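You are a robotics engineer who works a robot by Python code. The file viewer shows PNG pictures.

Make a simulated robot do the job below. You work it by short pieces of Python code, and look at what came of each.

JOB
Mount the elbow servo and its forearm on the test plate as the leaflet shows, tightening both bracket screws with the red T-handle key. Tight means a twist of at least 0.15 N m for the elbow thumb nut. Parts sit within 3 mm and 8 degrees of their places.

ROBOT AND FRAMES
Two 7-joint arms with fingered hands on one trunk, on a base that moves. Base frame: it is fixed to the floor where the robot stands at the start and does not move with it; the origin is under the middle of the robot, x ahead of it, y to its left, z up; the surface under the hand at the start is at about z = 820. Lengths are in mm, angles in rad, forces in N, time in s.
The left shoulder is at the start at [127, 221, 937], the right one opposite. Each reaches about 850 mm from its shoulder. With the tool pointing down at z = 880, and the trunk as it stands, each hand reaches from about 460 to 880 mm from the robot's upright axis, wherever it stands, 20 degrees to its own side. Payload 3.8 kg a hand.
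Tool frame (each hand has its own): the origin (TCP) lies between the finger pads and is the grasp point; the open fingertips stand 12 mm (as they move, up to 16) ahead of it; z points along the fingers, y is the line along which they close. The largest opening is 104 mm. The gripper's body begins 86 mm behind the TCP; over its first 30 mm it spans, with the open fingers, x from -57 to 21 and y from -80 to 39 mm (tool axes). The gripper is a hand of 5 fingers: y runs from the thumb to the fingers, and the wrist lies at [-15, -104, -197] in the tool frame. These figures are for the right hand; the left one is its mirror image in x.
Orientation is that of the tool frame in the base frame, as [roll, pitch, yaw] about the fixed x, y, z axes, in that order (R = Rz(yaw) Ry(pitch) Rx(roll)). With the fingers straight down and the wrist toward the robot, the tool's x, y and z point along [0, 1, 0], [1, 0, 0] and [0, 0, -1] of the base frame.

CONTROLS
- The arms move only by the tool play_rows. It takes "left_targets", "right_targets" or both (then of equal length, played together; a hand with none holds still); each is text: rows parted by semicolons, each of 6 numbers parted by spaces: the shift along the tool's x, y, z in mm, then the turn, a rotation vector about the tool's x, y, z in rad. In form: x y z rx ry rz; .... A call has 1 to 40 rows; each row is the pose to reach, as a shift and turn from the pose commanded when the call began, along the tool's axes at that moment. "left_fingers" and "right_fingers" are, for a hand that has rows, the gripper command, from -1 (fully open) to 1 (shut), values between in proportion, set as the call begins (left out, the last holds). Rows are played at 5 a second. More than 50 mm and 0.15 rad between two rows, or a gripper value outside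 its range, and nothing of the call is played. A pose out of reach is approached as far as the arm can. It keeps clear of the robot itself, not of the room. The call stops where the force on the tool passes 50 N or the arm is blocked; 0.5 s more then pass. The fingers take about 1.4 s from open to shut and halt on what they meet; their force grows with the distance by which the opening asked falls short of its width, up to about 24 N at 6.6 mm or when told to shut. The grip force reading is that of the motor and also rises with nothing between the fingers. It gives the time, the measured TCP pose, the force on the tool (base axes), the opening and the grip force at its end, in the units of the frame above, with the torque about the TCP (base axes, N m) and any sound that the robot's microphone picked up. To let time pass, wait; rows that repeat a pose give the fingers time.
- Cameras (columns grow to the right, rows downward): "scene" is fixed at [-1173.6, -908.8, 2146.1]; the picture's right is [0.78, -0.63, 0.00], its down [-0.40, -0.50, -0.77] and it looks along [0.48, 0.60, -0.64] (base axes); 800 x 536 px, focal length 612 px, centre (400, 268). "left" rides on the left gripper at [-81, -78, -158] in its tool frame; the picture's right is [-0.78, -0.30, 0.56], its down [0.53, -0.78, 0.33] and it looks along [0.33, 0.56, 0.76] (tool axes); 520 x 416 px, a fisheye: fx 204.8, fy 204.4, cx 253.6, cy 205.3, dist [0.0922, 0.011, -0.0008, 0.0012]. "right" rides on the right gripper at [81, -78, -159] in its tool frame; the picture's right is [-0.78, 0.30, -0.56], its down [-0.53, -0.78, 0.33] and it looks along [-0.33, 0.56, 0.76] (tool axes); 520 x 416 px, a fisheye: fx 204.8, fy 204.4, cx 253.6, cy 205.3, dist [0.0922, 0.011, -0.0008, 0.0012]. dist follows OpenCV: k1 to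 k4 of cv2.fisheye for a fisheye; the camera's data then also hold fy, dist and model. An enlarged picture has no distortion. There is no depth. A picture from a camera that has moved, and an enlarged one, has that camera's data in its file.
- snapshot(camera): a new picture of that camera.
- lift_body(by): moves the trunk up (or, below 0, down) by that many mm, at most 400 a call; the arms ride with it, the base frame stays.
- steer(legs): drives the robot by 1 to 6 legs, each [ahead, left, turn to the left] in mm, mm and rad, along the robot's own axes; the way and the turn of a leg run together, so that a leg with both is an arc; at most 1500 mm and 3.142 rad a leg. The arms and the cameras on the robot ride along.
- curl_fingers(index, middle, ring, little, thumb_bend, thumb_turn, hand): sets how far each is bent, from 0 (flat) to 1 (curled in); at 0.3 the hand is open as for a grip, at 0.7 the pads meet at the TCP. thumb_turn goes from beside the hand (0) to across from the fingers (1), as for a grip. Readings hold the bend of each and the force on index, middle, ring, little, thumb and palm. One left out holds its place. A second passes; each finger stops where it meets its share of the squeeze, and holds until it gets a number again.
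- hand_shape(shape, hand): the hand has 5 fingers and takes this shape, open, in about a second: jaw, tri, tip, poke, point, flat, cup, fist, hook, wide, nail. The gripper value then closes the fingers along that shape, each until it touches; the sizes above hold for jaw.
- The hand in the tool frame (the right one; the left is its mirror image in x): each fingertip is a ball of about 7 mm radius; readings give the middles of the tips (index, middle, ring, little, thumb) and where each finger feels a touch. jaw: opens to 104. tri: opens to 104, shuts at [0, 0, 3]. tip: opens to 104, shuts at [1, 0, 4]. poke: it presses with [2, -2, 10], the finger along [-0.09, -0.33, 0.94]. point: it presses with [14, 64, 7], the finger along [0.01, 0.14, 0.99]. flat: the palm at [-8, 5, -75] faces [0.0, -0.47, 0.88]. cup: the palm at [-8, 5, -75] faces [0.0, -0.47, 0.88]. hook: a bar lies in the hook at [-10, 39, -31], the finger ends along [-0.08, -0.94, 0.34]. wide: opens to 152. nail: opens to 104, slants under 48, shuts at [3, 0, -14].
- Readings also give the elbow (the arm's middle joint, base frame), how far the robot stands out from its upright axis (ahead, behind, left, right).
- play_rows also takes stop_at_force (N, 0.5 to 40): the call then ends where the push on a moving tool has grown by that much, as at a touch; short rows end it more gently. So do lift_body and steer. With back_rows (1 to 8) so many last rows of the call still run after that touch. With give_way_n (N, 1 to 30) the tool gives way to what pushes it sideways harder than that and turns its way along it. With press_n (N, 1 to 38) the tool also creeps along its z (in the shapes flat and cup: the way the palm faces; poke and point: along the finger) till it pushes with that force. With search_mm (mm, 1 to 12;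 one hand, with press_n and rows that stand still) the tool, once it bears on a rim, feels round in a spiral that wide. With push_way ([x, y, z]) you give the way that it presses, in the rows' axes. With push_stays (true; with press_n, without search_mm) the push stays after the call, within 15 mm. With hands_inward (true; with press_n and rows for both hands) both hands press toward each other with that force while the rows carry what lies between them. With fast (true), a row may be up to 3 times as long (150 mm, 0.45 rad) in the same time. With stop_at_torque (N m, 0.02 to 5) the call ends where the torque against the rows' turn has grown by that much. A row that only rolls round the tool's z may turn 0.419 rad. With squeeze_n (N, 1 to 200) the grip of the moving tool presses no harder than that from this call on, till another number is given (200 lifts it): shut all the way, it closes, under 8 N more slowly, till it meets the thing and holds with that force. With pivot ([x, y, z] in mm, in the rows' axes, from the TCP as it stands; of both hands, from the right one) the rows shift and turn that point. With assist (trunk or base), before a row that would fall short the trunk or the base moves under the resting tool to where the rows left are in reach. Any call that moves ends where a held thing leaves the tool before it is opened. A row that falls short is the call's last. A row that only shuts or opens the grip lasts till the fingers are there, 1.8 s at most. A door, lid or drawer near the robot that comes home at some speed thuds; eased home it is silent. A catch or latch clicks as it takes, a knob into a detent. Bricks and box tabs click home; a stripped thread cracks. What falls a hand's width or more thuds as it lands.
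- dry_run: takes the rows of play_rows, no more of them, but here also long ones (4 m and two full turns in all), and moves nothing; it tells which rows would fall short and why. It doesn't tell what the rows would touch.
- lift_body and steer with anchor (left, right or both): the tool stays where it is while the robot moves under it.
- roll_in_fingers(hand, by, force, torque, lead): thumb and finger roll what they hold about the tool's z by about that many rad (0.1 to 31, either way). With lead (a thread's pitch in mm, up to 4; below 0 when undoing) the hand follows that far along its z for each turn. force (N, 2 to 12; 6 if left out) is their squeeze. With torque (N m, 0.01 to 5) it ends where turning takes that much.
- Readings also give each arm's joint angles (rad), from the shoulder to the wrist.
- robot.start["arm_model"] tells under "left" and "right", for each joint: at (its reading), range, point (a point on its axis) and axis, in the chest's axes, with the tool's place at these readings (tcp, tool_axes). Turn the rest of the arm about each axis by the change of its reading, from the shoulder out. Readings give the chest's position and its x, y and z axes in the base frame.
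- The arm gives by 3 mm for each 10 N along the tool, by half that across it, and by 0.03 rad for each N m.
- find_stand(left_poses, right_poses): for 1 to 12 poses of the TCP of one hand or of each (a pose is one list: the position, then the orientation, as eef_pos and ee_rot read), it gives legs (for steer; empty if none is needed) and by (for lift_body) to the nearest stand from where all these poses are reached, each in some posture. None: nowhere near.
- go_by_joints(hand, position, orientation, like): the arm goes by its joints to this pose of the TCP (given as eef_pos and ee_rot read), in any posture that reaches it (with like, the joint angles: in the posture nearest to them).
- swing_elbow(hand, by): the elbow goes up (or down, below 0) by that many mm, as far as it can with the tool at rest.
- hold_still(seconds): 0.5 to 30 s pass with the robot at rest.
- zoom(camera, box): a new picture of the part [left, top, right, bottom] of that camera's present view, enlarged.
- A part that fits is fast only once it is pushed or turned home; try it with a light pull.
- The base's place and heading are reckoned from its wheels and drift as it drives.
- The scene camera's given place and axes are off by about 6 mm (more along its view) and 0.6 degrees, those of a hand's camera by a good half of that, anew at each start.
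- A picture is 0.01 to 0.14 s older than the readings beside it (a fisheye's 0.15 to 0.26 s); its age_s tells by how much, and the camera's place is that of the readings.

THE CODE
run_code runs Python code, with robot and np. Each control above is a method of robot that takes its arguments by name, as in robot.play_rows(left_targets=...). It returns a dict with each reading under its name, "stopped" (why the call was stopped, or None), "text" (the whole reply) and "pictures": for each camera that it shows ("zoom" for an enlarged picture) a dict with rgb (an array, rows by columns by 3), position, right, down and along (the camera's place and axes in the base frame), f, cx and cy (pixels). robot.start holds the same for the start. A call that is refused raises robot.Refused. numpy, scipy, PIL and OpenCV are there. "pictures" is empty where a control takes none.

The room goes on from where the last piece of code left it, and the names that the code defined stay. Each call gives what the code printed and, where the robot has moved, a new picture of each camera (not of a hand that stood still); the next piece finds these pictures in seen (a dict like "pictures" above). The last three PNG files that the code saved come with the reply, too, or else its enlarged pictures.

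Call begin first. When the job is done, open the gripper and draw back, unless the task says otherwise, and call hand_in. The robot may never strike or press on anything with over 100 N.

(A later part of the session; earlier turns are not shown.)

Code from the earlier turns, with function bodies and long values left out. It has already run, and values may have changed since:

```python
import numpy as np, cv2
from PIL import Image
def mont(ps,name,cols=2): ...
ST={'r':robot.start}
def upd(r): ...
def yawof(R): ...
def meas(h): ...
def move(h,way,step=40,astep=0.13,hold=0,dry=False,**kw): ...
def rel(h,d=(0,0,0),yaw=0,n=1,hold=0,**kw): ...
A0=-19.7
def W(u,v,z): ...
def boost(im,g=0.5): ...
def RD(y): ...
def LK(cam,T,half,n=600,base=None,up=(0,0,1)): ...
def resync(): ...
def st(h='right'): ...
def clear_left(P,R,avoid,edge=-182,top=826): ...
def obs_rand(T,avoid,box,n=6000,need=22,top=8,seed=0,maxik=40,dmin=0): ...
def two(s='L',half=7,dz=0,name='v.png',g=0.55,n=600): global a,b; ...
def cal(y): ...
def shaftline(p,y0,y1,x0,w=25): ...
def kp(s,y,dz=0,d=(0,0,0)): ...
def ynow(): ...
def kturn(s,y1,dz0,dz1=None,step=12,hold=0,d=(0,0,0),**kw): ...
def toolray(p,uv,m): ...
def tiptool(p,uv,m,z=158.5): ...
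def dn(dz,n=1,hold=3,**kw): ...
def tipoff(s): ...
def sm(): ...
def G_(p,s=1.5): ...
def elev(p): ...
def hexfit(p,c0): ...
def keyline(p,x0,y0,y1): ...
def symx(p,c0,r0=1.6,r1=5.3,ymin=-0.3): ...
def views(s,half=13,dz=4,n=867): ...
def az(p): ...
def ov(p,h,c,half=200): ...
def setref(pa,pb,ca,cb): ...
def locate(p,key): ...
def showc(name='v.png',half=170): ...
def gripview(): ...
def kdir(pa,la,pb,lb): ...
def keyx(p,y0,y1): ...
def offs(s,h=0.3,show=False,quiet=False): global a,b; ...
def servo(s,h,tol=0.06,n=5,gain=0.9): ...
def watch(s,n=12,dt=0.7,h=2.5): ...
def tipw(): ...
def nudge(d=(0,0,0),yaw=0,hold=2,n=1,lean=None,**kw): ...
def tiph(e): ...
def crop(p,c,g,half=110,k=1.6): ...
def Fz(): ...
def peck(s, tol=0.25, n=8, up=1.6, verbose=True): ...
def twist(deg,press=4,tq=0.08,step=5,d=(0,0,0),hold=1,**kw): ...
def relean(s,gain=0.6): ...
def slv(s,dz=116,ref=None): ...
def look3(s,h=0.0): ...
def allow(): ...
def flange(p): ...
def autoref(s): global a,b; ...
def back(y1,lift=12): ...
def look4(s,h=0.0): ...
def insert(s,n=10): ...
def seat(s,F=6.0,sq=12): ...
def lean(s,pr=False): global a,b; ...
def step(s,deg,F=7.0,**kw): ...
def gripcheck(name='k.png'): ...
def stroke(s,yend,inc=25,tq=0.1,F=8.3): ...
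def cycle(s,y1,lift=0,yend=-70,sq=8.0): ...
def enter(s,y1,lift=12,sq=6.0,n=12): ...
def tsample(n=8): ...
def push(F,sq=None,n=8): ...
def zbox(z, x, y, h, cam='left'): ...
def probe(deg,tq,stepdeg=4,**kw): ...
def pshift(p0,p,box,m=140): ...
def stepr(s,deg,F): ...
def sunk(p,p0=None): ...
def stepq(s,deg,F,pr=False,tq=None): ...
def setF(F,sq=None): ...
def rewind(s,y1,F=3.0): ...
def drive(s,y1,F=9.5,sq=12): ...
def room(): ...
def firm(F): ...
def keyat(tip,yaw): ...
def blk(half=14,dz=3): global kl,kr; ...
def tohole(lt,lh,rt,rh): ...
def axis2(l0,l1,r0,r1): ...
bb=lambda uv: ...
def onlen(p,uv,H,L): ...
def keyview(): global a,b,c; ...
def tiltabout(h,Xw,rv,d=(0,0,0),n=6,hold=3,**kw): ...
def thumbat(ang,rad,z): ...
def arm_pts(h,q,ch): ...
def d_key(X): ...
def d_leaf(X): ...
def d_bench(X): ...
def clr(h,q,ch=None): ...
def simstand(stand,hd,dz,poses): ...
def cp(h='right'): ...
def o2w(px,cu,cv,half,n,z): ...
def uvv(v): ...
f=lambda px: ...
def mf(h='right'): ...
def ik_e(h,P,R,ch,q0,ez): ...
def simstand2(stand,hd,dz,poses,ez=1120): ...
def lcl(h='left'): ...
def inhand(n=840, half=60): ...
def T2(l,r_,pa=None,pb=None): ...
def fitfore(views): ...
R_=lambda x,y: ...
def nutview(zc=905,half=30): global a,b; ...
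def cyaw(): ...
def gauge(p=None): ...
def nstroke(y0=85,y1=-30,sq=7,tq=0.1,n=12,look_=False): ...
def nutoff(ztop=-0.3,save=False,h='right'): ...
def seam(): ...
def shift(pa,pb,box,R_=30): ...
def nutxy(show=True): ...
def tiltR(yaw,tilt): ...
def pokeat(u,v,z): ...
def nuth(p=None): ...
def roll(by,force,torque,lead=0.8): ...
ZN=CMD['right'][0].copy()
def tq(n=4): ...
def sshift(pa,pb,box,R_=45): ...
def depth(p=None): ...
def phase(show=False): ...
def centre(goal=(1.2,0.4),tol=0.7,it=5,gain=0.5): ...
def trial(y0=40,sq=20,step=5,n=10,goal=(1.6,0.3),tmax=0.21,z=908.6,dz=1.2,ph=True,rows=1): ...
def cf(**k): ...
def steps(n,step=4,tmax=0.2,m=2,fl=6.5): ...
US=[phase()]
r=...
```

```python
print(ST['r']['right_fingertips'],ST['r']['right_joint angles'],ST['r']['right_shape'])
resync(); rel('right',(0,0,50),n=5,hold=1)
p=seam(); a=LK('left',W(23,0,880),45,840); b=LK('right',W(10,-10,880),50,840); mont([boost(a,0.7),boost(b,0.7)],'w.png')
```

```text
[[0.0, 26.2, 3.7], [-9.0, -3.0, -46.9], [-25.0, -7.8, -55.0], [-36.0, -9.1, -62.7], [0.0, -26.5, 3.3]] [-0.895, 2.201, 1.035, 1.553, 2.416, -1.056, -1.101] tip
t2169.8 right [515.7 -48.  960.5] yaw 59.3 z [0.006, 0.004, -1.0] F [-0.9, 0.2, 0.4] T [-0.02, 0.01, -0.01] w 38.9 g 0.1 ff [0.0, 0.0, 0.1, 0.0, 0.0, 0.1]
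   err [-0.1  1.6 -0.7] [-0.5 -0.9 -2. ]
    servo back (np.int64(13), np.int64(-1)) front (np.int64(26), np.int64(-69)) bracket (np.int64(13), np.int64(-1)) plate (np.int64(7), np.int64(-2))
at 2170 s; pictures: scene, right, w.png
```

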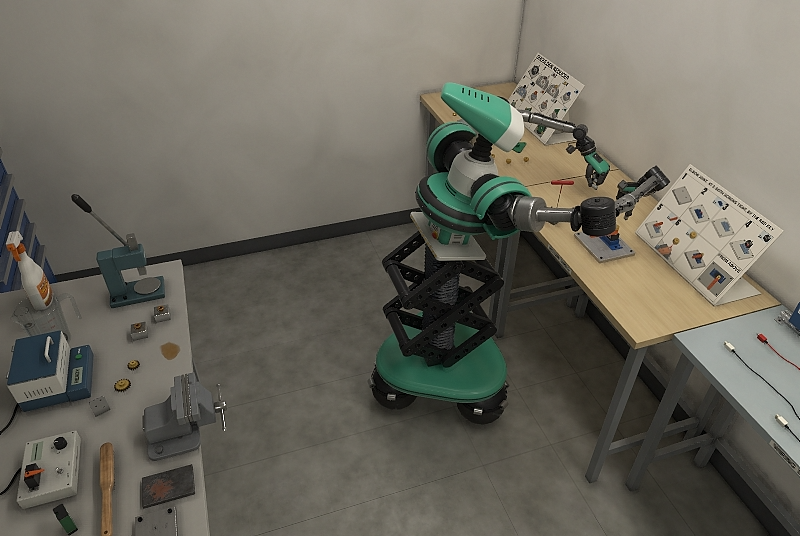

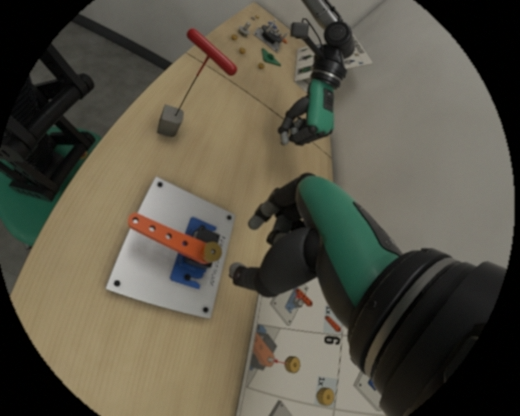

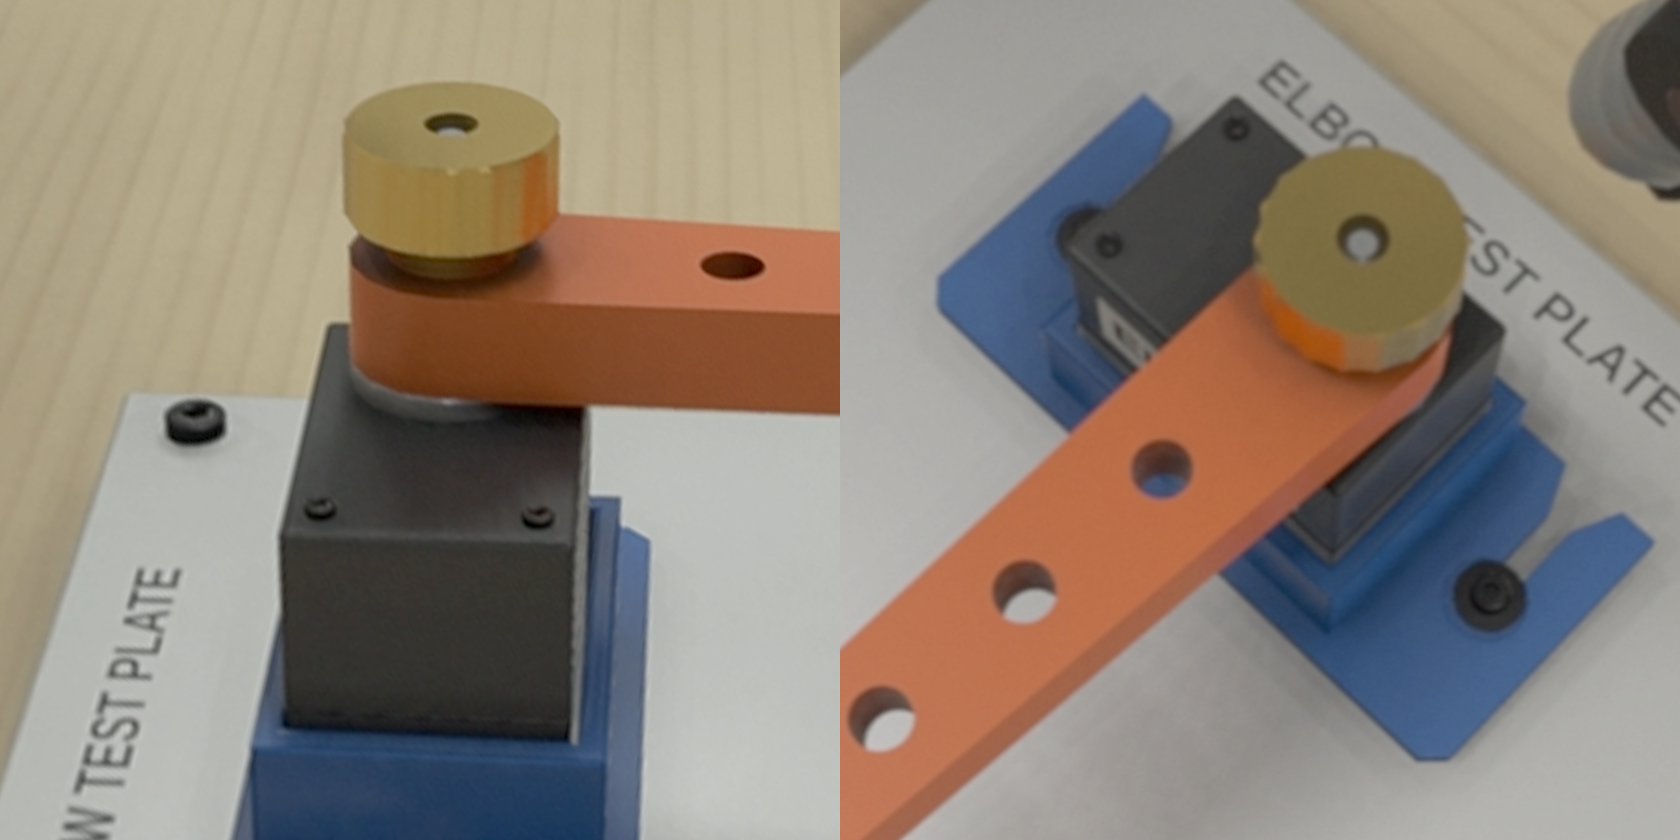

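```python
resync(); move('right',(np.r_[ZN[:2],960],RD(65)),hold=1,k=0,quiet=True)
r=upd(robot.hand_shape(shape='tri',hand='right')); r=rel('right',hold=6,fingers=0.25,squeeze_n=24,quiet=True)
cf(index=0.55,middle=0.55,thumb_bend=0.55,thumb_turn=0.965)
move('right',(np.r_[ZN[:2]+np.array([0.3,1.5]),908.8],RD(65)),step=8,hold=4,k=0,stop_at_force=3)
im=centre(goal=(0.0,0.8),tol=1.0,it=4,gain=0.4); US=[phase()]; Image.fromarray(US[0]).save('w.png')
```

```text
2175.5 F [-0.6, 0.5, 0.5] T [0.01, 0.0, -0.01] ff [0.0, 0.1, 0.0, 0.0, 0.0, 0.0] bend [0.55, 0.55, 0.95, 0.96, 0.55, 0.98] [5.8, 25.7, 4.0] [-11.0, 26.4, 4.3] [4.9, -27.9, 2.7]  
t2178.6 right [501.9 -49.5 909.5] yaw 43.4 z [0.004, 0.002, -1.0] F [-0.2, -0.3, 0.2] T [0.0, 0.0, 0.0] w 40.0 g 0.0 ff [0.0, 0.0, 0.0, 0.0, 0.0, 0.0]
   err [ 1.1 -0.7  0.7] [ 2.4 -4.   8.6]
   nut in tool [1.15 1.15] r 11.1 score 32
   nut in tool [0.25 1.45] r 11.1 score 33
   phase [(np.float64(0.3), np.float64(0.9)), (np.float64(15.4), np.float64(1.4)), (np.float64(13.1), np.float64(4.0))] nut in tool [0.2 1.4]
at 2180 s; pictures: scene, right, w.png
```

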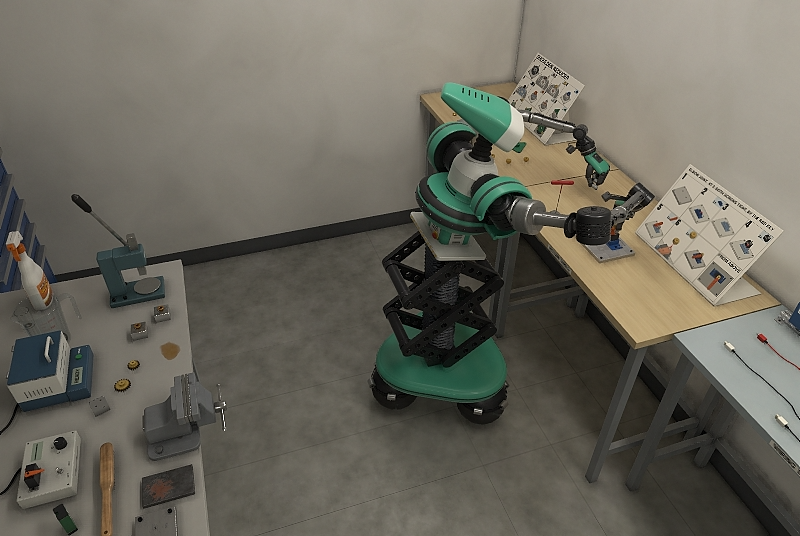

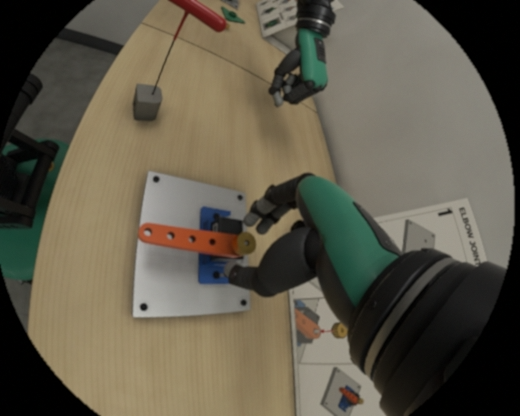

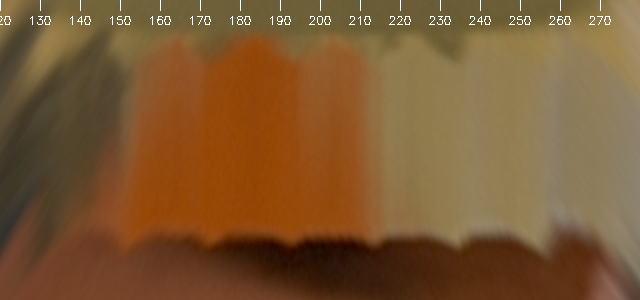

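```python
def circ(r=None):
    t_=np.array((r or ST['r'])['right_fingertips'])[[0,1,4],:2]; A=2*(t_[1:]-t_[0]); b_=(t_[1:]**2).sum(1)-(t_[0]**2).sum(); c=np.linalg.solve(A,b_); d=t_-c
    return c.round(1),round(float(np.linalg.norm(d[0])),1),np.degrees(np.arctan2(d[:,1],d[:,0])).round(0)
def steps(n,step=4,tmax=0.2,m=2,fl=6.5):
    for i in range(n):
        r=rel('right',yaw=-step,quiet=True); hs=[r.get('heard')]; T=[r['right_wrist_torque'][2]]; F=[r['right_force']]
        for j in range(m):
            r=rel('right',quiet=True); hs.append(r.get('heard')); T.append(r['right_wrist_torque'][2]); F.append(r['right_force'])
        F=(meas('right')[1].T@np.mean(F,0)).round(1); hs=[h for h in hs if h]; c,rad,an=circ()
        print(r['time_s'],'yaw %.1f'%(yawof(meas('right')[1])-A0),'Tz %.3f'%np.mean(T),T,'Ftool',F,[r['right_finger forces'][k] for k in (0,1,4)],c,rad,an,hs or '')
        if np.mean(T)>tmax or np.hypot(F[0],F[1])>fl or an[2]<-112 or an[2]>-45 or r['right_grip_width']<6 or 'crack' in str(hs): break
cf(index=0.60,middle=0.60,thumb_bend=0.60)
cf(index=0.78,middle=0.78,thumb_bend=0.78); print(circ())
if -75<circ()[2][2]<-50 and ST['r']['right_finger forces'][4]>10:
    r=rel('right',(0,0,-1.5),yaw=-4,hold=1,quiet=True); print(mf(),r.get('heard'))
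    steps(9,tmax=0.2)
nutview(905,30)
```

```text
2180.5 F [-0.3, -0.4, -0.6] T [0.0, 0.0, 0.02] ff [0.0, 0.0, 0.0, 0.0, 0.0, 0.0] bend [0.6, 0.6, 0.95, 0.96, 0.6, 0.98] [6.6, 19.1, 4.0] [-11.5, 20.7, 4.7] [5.6, -21.7, 2.5]  
2181.6 F [-0.3, -3.8, -0.1] T [-0.08, 0.03, 0.0] ff [8.9, 8.3, 0.0, 0.0, 19.5, 0.0] bend [0.62, 0.69, 0.95, 0.96, 0.68, 0.98] [8.3, 17.4, 3.5] [-10.2, 11.0, 0.8] [6.5, -13.0, 3.2] snap 
(array([3.1, 2.5]), 15.8, array([ 71., 147., -78.]))
at 2182 s; pictures: scene, right, w.png
```

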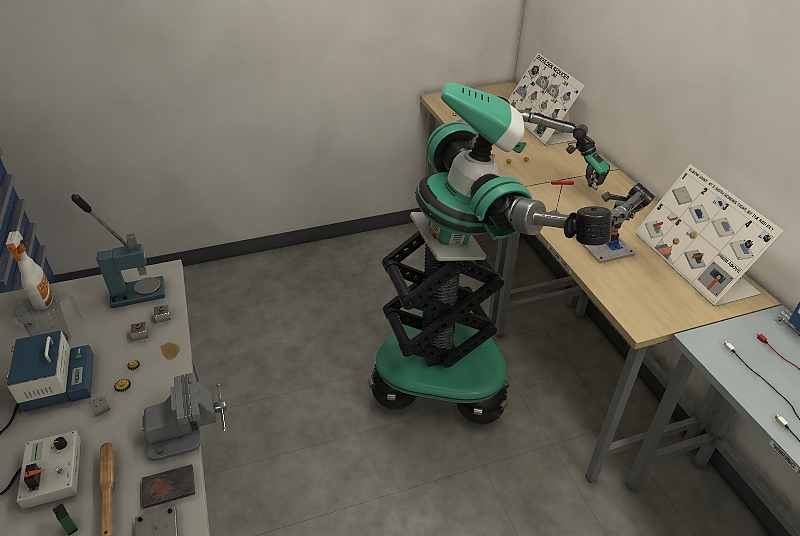

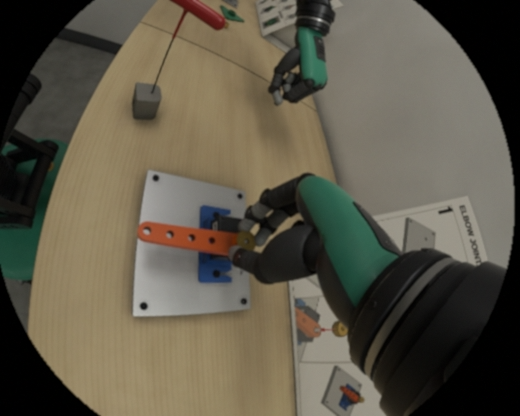

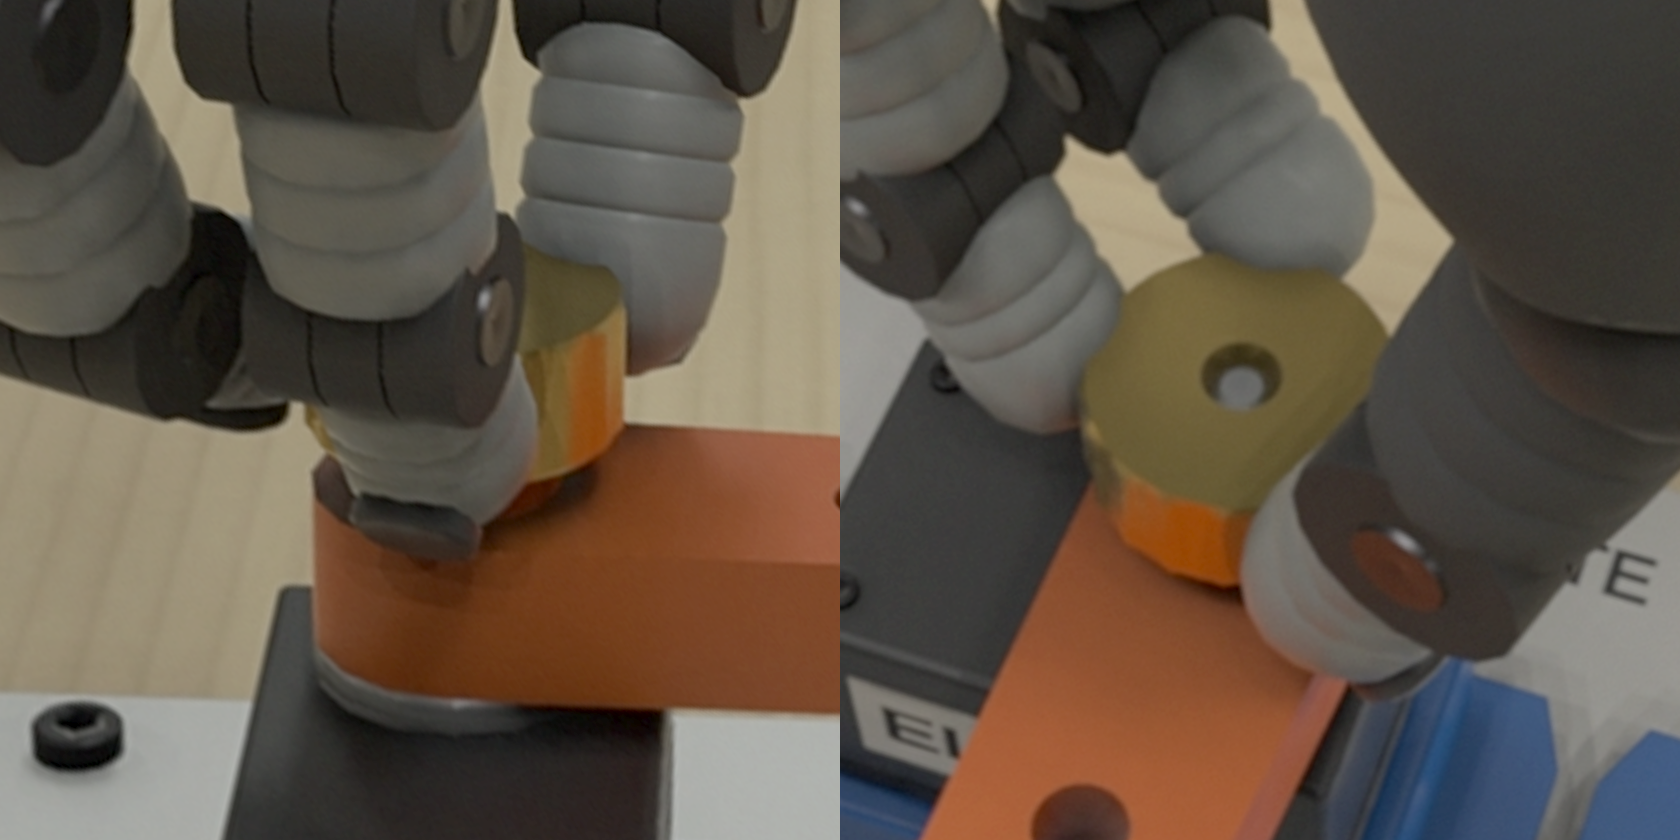

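```python
r=rel('right',(0,0,-1.5),yaw=-2,hold=1,quiet=True); print(mf(),r.get('heard'))
steps(8,tmax=0.2)
nutview(905,30)
```

```text
[-1.3, -2.9, 2.5] None
2183.3 yaw 59.4 Tz 0.083 [0.09, 0.07, 0.09] Ftool [-1.7 -3.1 -2.3] [8.2, 8.9, 20.5] [1.6 1.4] 16.1 [ 61. 141. -73.] 
2184.5 yaw 55.6 Tz 0.090 [0.1, 0.07, 0.1] Ftool [-0.6 -3.3 -3. ] [8.5, 8.8, 20.5] [1.6 1.6] 16.0 [ 60. 141. -74.] ['pop']
2185.7 yaw 51.3 Tz 0.107 [0.12, 0.1, 0.1] Ftool [ 0.2 -2.3 -2. ] [8.7, 9.5, 20.5] [2.2 1.9] 16.5 [ 59. 138. -83.] 
2186.8 yaw 47.6 Tz 0.127 [0.12, 0.13, 0.13] Ftool [-0.5 -3.4 -3.7] [8.6, 9.9, 21.1] [1.6 1.9] 15.9 [ 58. 137. -83.] 
2187.9 yaw 43.8 Tz 0.137 [0.14, 0.14, 0.13] Ftool [ 0.5 -3.5 -2.6] [8.8, 11.0, 21.3] [1.6 1.6] 16.2 [ 59. 136. -86.] 
2189.0 yaw 39.7 Tz 0.130 [0.14, 0.14, 0.11] Ftool [ 1.2 -3.1 -2.5] [11.5, 8.6, 19.5] [1.5 2.6] 15.4 [ 57. 139. -90.] 
2190.1 yaw 35.5 Tz 0.163 [0.15, 0.18, 0.16] Ftool [-0.  -2.6 -2.3] [11.2, 10.2, 20.1] [1.5 2.2] 15.7 [ 58. 138. -94.] 
2191.4 yaw 31.5 Tz 0.157 [0.15, 0.15, 0.17] Ftool [ 1.4 -1.9 -0.9] [12.3, 10.0, 19.7] [1.4 2.8] 15.3 [  56.  139. -100.]
at 2191 s; pictures: scene, right, w.png
```

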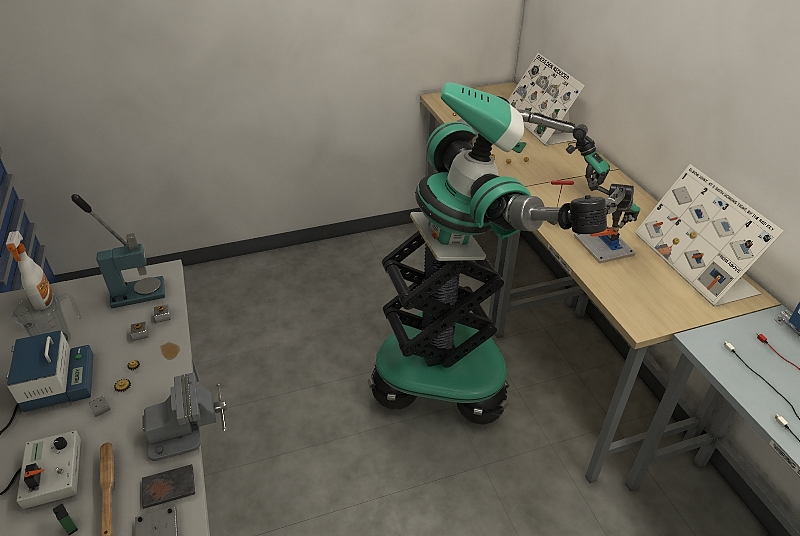

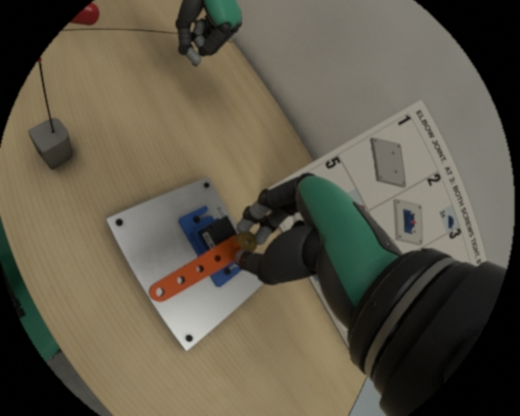

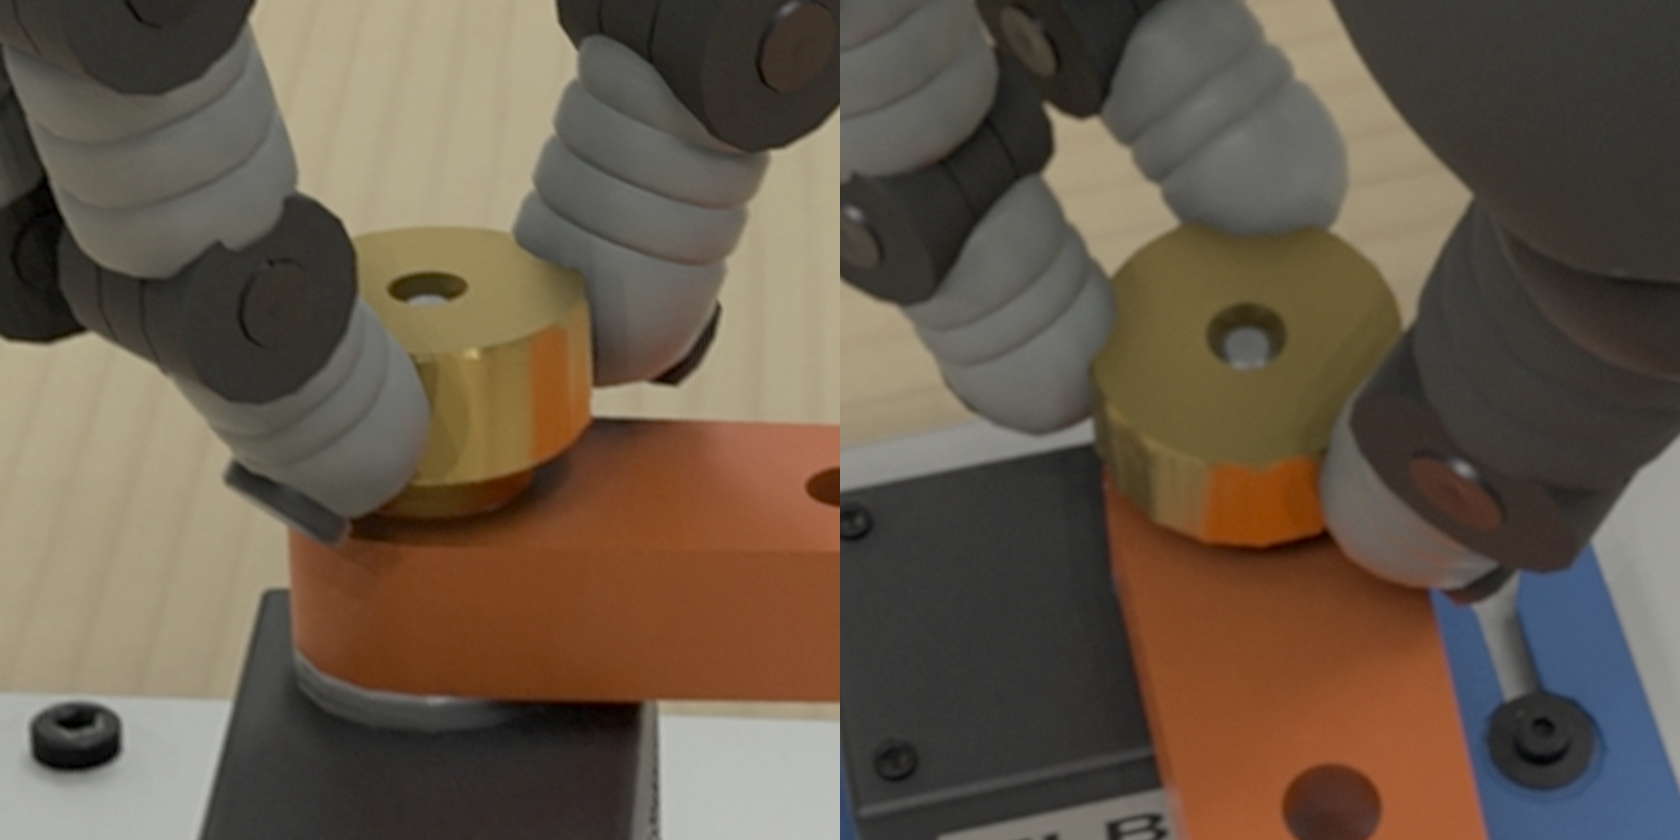

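```python
def tz(n=8):
    v=[]; hs=[]
    for i in range(n):
        r=rel('right',quiet=True); v.append(r['right_wrist_torque'][2]); hs.append(r.get('heard'))
    print('   Tz %.3f'%np.mean(v),v,[r['right_finger forces'][k] for k in (0,1,4)],circ(),[h for h in hs if h]); return np.mean(v)
tz(6)
cf(thumb_turn=0.957); t=tz(6)
```

```text
Tz 0.178 [0.16, 0.19, 0.18, 0.19, 0.17, 0.18] [12.5, 10.0, 19.6] (array([1.4, 2.8]), 15.3, array([  56.,  139., -100.])) []
2194.3 F [3.2, -0.2, -0.5] T [0.0, 0.02, 0.04] ff [0.0, 4.5, 0.0, 0.0, 0.1, 0.0] bend [0.7, 0.72, 0.95, 0.96, 0.79, 0.94] [7.9, 10.1, 1.8] [-9.7, 4.5, -2.2] [16.5, 6.0, -2.2]  
   Tz 0.005 [0.04, 0.02, -0.02, 0.0, -0.02, 0.01] [0.0, 4.8, 0.0] (array([  5.1, -11.9]), 22.2, array([ 83., 134.,  59.])) []
at 2196 s; pictures: scene, right
```

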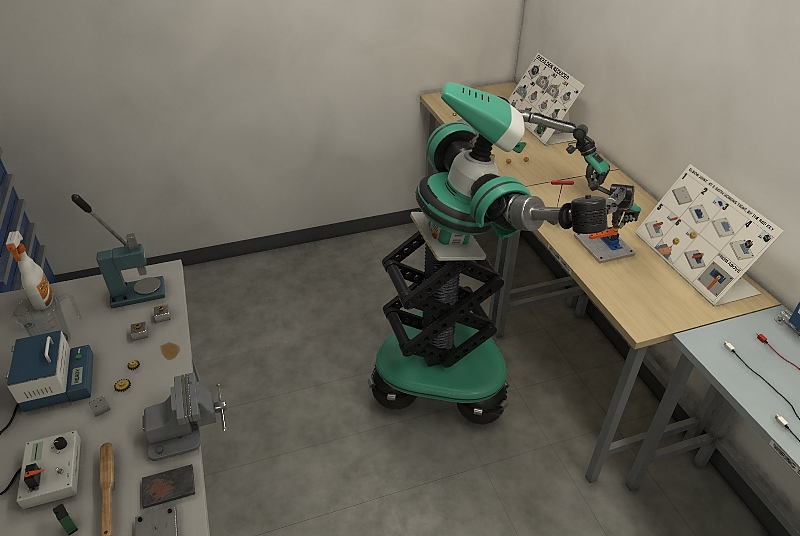

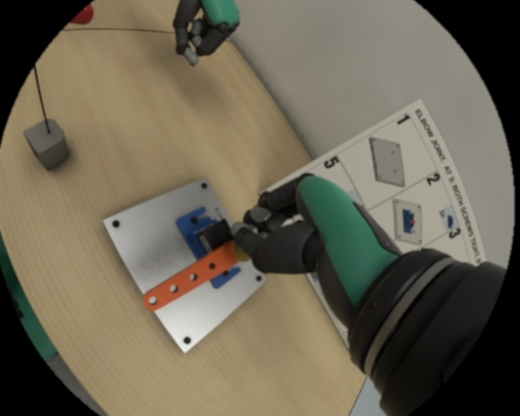

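```python
cf(index=0.5,middle=0.5,thumb_bend=0.5,thumb_turn=0.9)
cf(thumb_turn=1.0)
r=upd(robot.hold_still(seconds=1)); print(r.get('heard'))
US.append(phase()); p=seam(); nutview(905,30)
Image.fromarray(np.vstack([u[0:290] for u in (US[0],US[-1])])).save('u.png')
```

```text
2197.5 F [0.4, 0.1, 0.6] T [0.0, -0.04, 0.0] ff [0.0, 0.1, 0.1, 0.0, 0.1, 0.0] bend [0.5, 0.51, 0.95, 0.96, 0.51, 0.92] [5.8, 32.9, 3.6] [-9.7, 31.7, 2.6] [13.9, -36.8, 3.0]  
2198.4 F [-0.2, 0.5, -0.2] T [0.01, -0.02, 0.0] ff [0.0, 0.0, 0.1, 0.0, 0.0, 0.0] bend [0.5, 0.5, 0.95, 0.96, 0.5, 1.0] [5.8, 32.9, 3.6] [-11.5, 33.5, 3.6] [0.2, -33.9, 3.0]  
None
   phase [(np.float64(14.1), np.float64(0.3)), (np.float64(10.0), np.float64(1.8)), (np.float64(7.3), np.float64(3.6))] nut in tool [3.4 2.2]
    servo back (np.int64(1), np.int64(9)) front (np.int64(2), np.int64(6)) bracket (np.int64(2), np.int64(6)) plate (np.int64(-2), np.int64(5))
at 2199 s; pictures: scene, right, w.png, u.png
```

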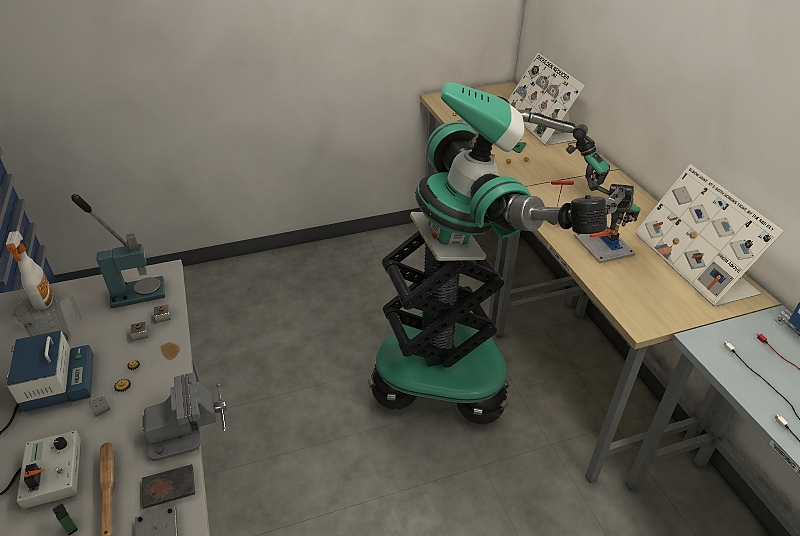

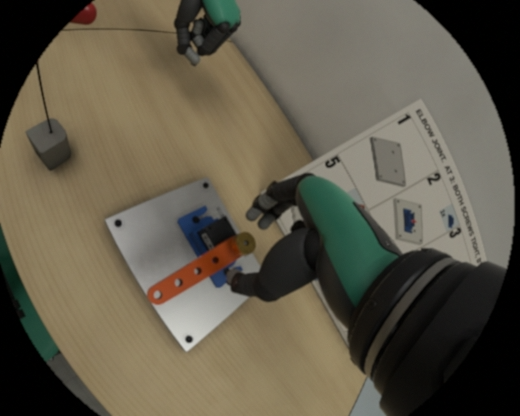

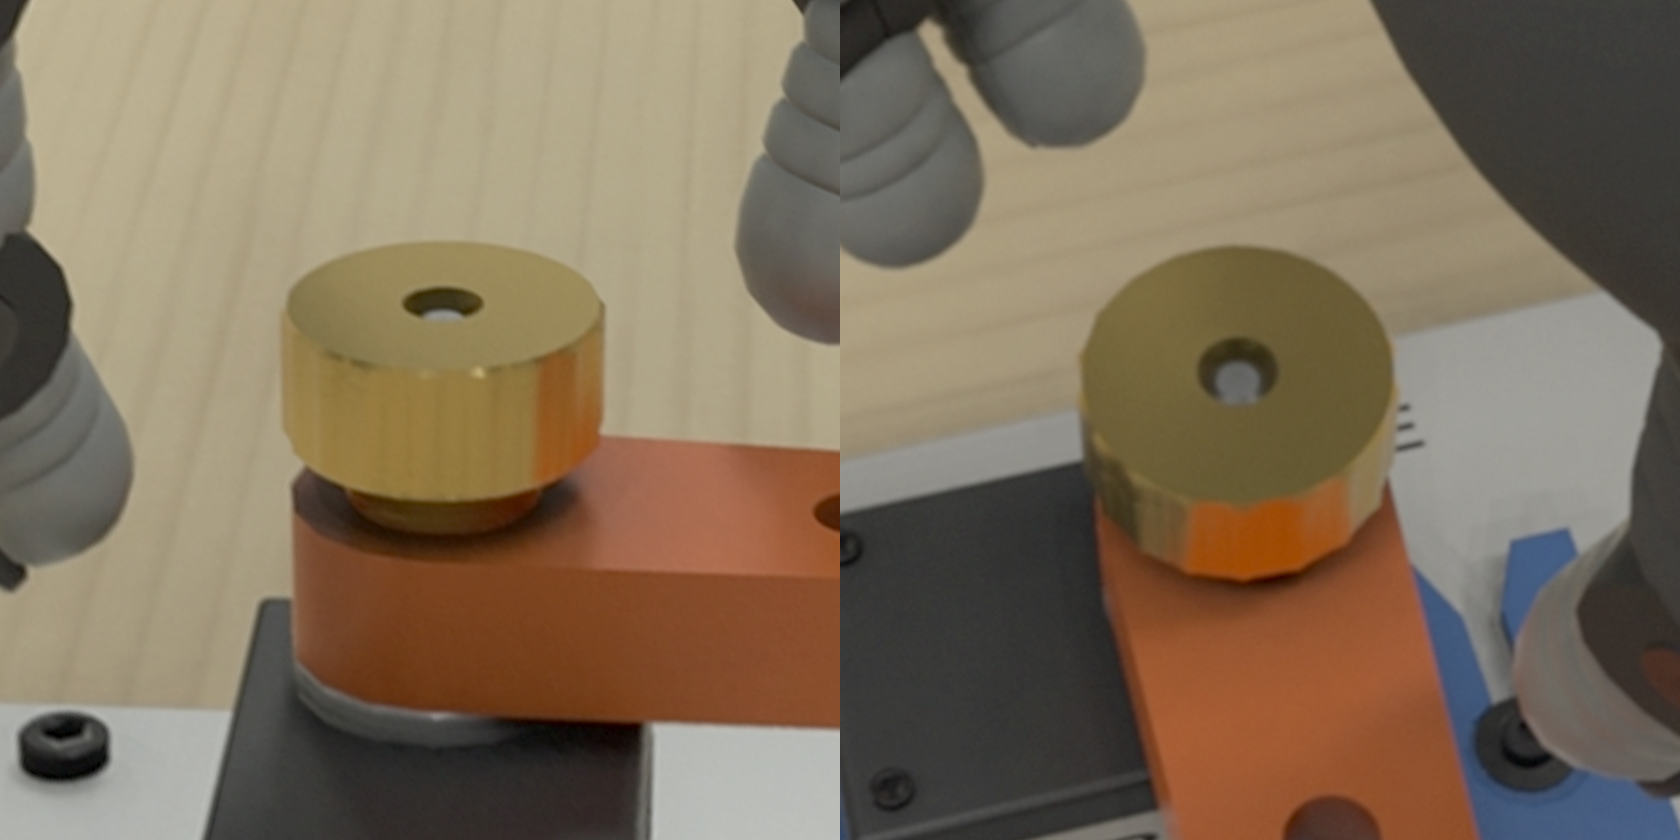

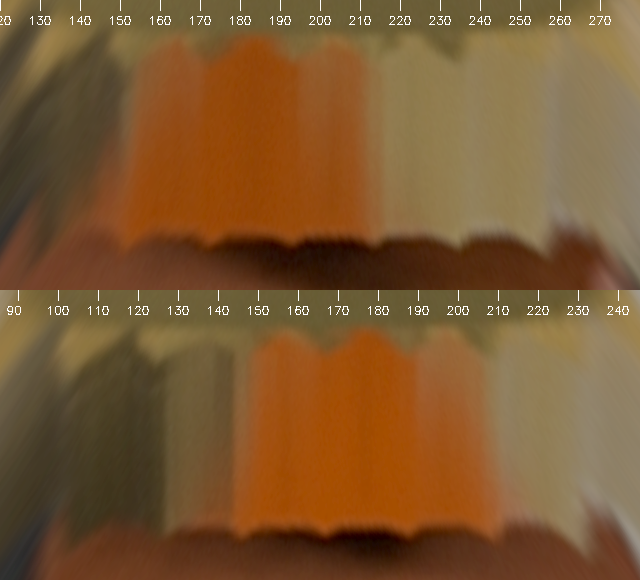

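```python
resync(); cf(index=0.55,middle=0.55,thumb_bend=0.55,thumb_turn=0.963)
move('right',(np.r_[ZN[:2]+np.array([0.3,1.5]),908.8],RD(68)),step=8,hold=4,k=0,stop_at_force=3,squeeze_n=200,quiet=True)
im=centre(goal=(0.3,0.8),tol=1.0,it=4,gain=0.4); US=[phase()]
cf(index=0.60,middle=0.60,thumb_bend=0.60)
cf(index=0.78,middle=0.78,thumb_bend=0.78); print(circ())
if -85<circ()[2][2]<-50 and ST['r']['right_finger forces'][4]>10:
    r=rel('right',(0,0,-1.5),yaw=-4,hold=1,quiet=True); print(mf(),r.get('heard'))
    steps(10,tmax=0.215)
    tz(6)
nutview(905,30)
```

```text
2200.5 F [-0.5, -0.3, 0.7] T [0.01, 0.03, 0.01] ff [0.0, 0.1, 0.1, 0.1, 0.1, 0.0] bend [0.55, 0.55, 0.95, 0.96, 0.56, 0.98] [5.9, 26.0, 3.9] [-10.8, 26.6, 4.2] [5.2, -28.5, 4.5]  
   nut in tool [-0.35  1.55] r 11.1 score 35
   phase [(np.float64(15.4), np.float64(1.0)), (np.float64(10.0), np.float64(1.3)), (np.float64(7.4), np.float64(4.0))] nut in tool [-0.4  1.6]
2203.4 F [0.7, -0.7, -0.8] T [-0.02, 0.02, 0.01] ff [0.0, 0.0, 0.0, 0.0, 0.0, 0.1] bend [0.6, 0.6, 0.95, 0.96, 0.61, 0.98] [6.4, 19.8, 4.3] [-10.3, 19.3, 4.1] [4.2, -21.0, 4.2]  
2204.3 F [-2.3, -1.3, -0.5] T [-0.03, 0.08, 0.05] ff [9.2, 10.0, 0.0, 0.0, 19.1, 0.1] bend [0.64, 0.69, 0.95, 0.96, 0.67, 0.98] [7.6, 16.3, 3.0] [-12.1, 11.8, 1.3] [6.6, -12.1, 3.1]  
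(array([0.4, 2.3]), 15.7, array([ 63., 143., -67.]))
[-3.8, -2.1, 0.5] None
2206.1 yaw 60.3 Tz 0.133 [0.12, 0.16, 0.12] Ftool [ 1.4 -4.3 -0.7] [9.2, 10.8, 21.2] [0.4 2.6] 15.5 [ 62. 144. -72.] 
2207.3 yaw 56.2 Tz 0.167 [0.18, 0.16, 0.16] Ftool [ 1.2 -3.6 -1.5] [9.7, 11.2, 21.2] [-0.2  2.3] 16.0 [ 61. 138. -69.] 
2208.4 yaw 52.5 Tz 0.160 [0.14, 0.18, 0.16] Ftool [ 1.  -4.3 -1.2] [9.2, 11.2, 21.9] [-0.8  1.9] 15.9 [ 56. 135. -72.] 
2209.5 yaw 48.5 Tz 0.190 [0.2, 0.19, 0.18] Ftool [ 0.7 -4.1 -1.2] [9.1, 11.1, 21.8] [-1.4  2.8] 15.5 [ 52. 135. -81.] 
2210.6 yaw 44.4 Tz 0.183 [0.19, 0.17, 0.19] Ftool [ 0.4 -4.3 -0.5] [8.5, 11.0, 22.0] [-1.2  2. ] 16.0 [ 54. 130. -83.] 
2211.8 yaw 40.5 Tz 0.150 [0.14, 0.14, 0.17] Ftool [ 1.1 -2.8 -0.7] [10.4, 9.8, 20.9] [-1.2  1.7] 16.3 [ 55. 130. -87.] 
2212.9 yaw 36.4 Tz 0.170 [0.19, 0.16, 0.16] Ftool [-1.2 -4.2 -1.3] [11.7, 10.1, 21.3] [-0.6  1.7] 16.2 [ 54. 136. -92.] 
2214.9 yaw 32.8 Tz 0.293 [0.25, 0.34, 0.29] Ftool [-2.5 -4.6 -1.2] [12.6, 4.6, 23.9] [2.1 2. ] 16.0 [ 62. 150. -98.] 
   Tz 0.307 [0.27, 0.34, 0.33, 0.32, 0.31, 0.27] [16.7, 5.2, 24.2] (array([1.2, 2.2]), 16.0, array([ 62., 142., -94.])) []
at 2218 s; pictures: scene, right, w.png
```

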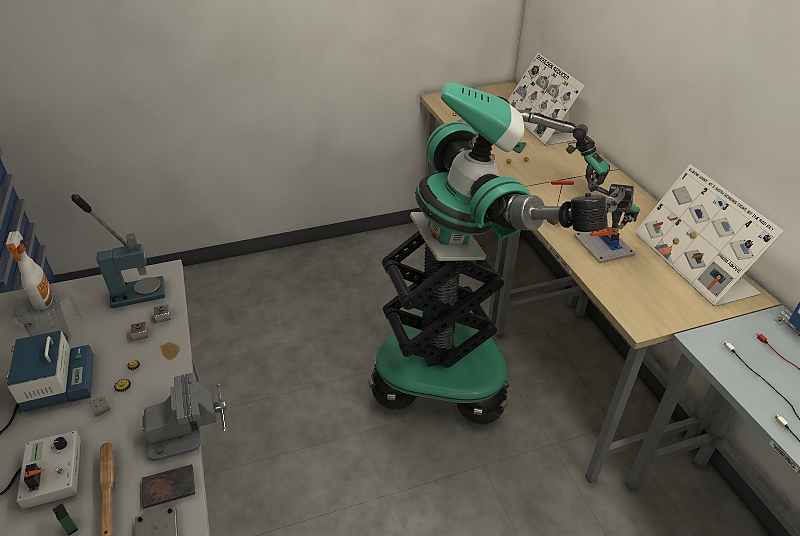

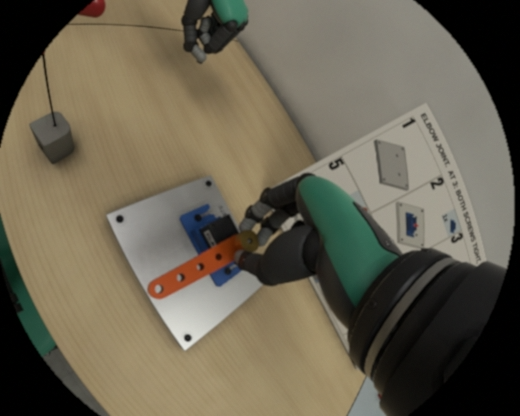

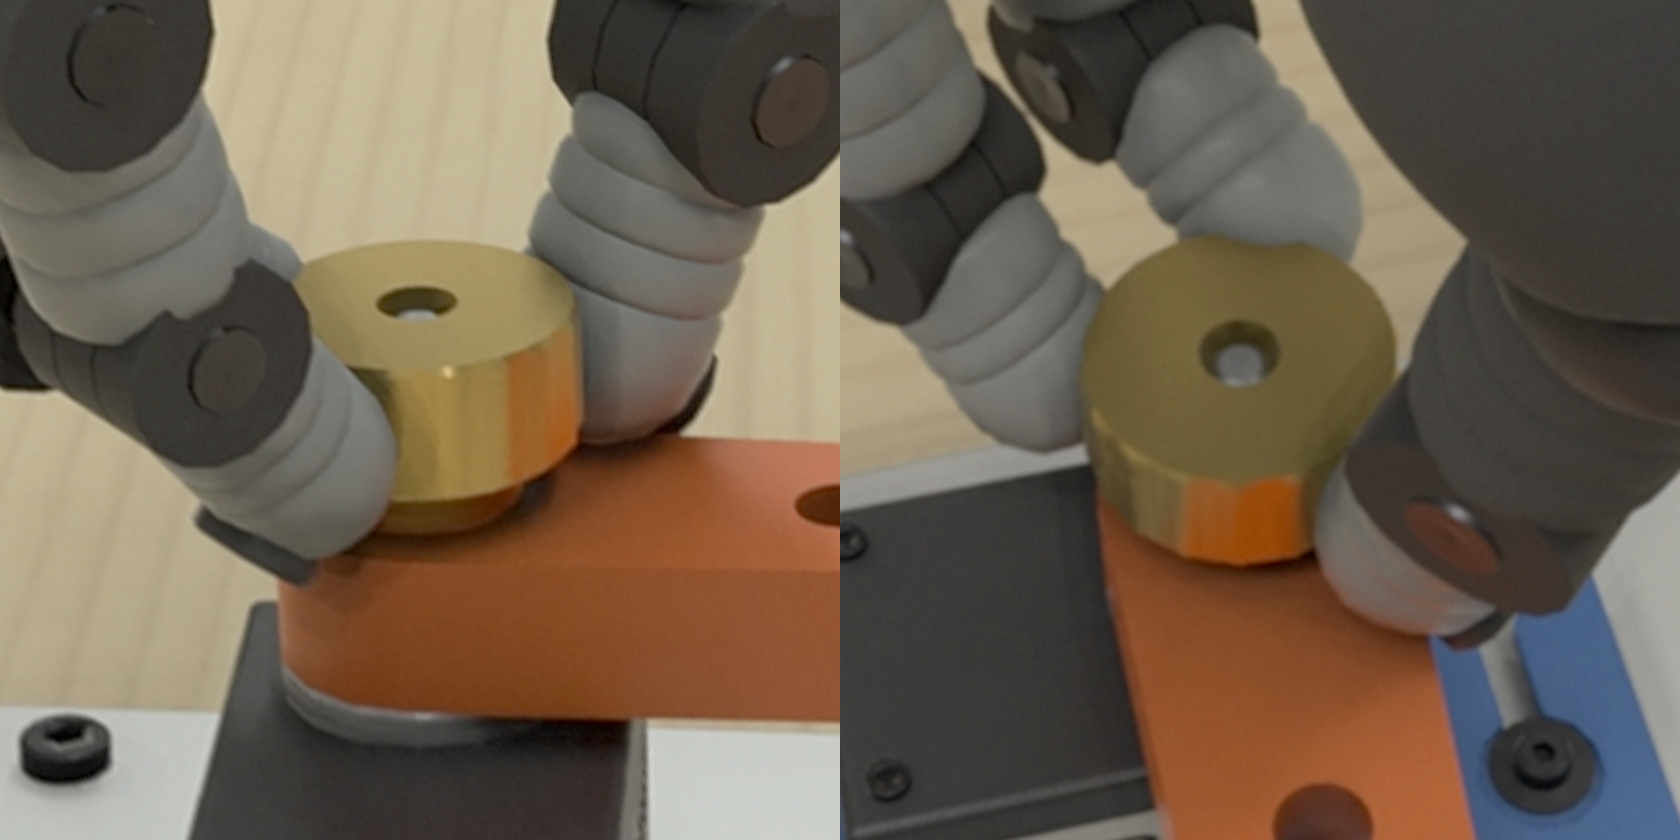

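```python
r=rel('right',yaw=6,n=2,quiet=True); print(r['right_wrist_torque'],r['right_force'],r.get('heard'))
cf(index=0.5,middle=0.5,thumb_bend=0.5)
r=upd(robot.hold_still(seconds=1)); print(r.get('heard'))
US.append(phase()); p=seam(); nutview(905,30)
Image.fromarray(np.vstack([u[0:290] for u in (US[0],US[-1])])).save('u.png')
```

```text
[-0.05, 0.07, 0.12] [-2.1, -3.3, 1.1] None
2220.0 F [-0.8, 1.5, -0.1] T [-0.02, -0.03, -0.02] ff [0.1, 0.1, 0.0, 0.0, 0.0, 0.1] bend [0.5, 0.5, 0.95, 0.96, 0.51, 0.97] [6.1, 32.7, 4.1] [-10.9, 33.6, 3.8] [5.1, -35.8, 4.6]  
None
   phase [(np.float64(9.7), np.float64(0.5)), (np.float64(9.3), np.float64(1.8)), (np.float64(6.5), np.float64(3.4))] nut in tool [0.6 2. ]
    servo back (np.int64(0), np.int64(9)) front (np.int64(0), np.int64(8)) bracket (np.int64(-3), np.int64(6)) plate (np.int64(-4), np.int64(6))
at 2221 s; pictures: scene, right, w.png, u.png
```

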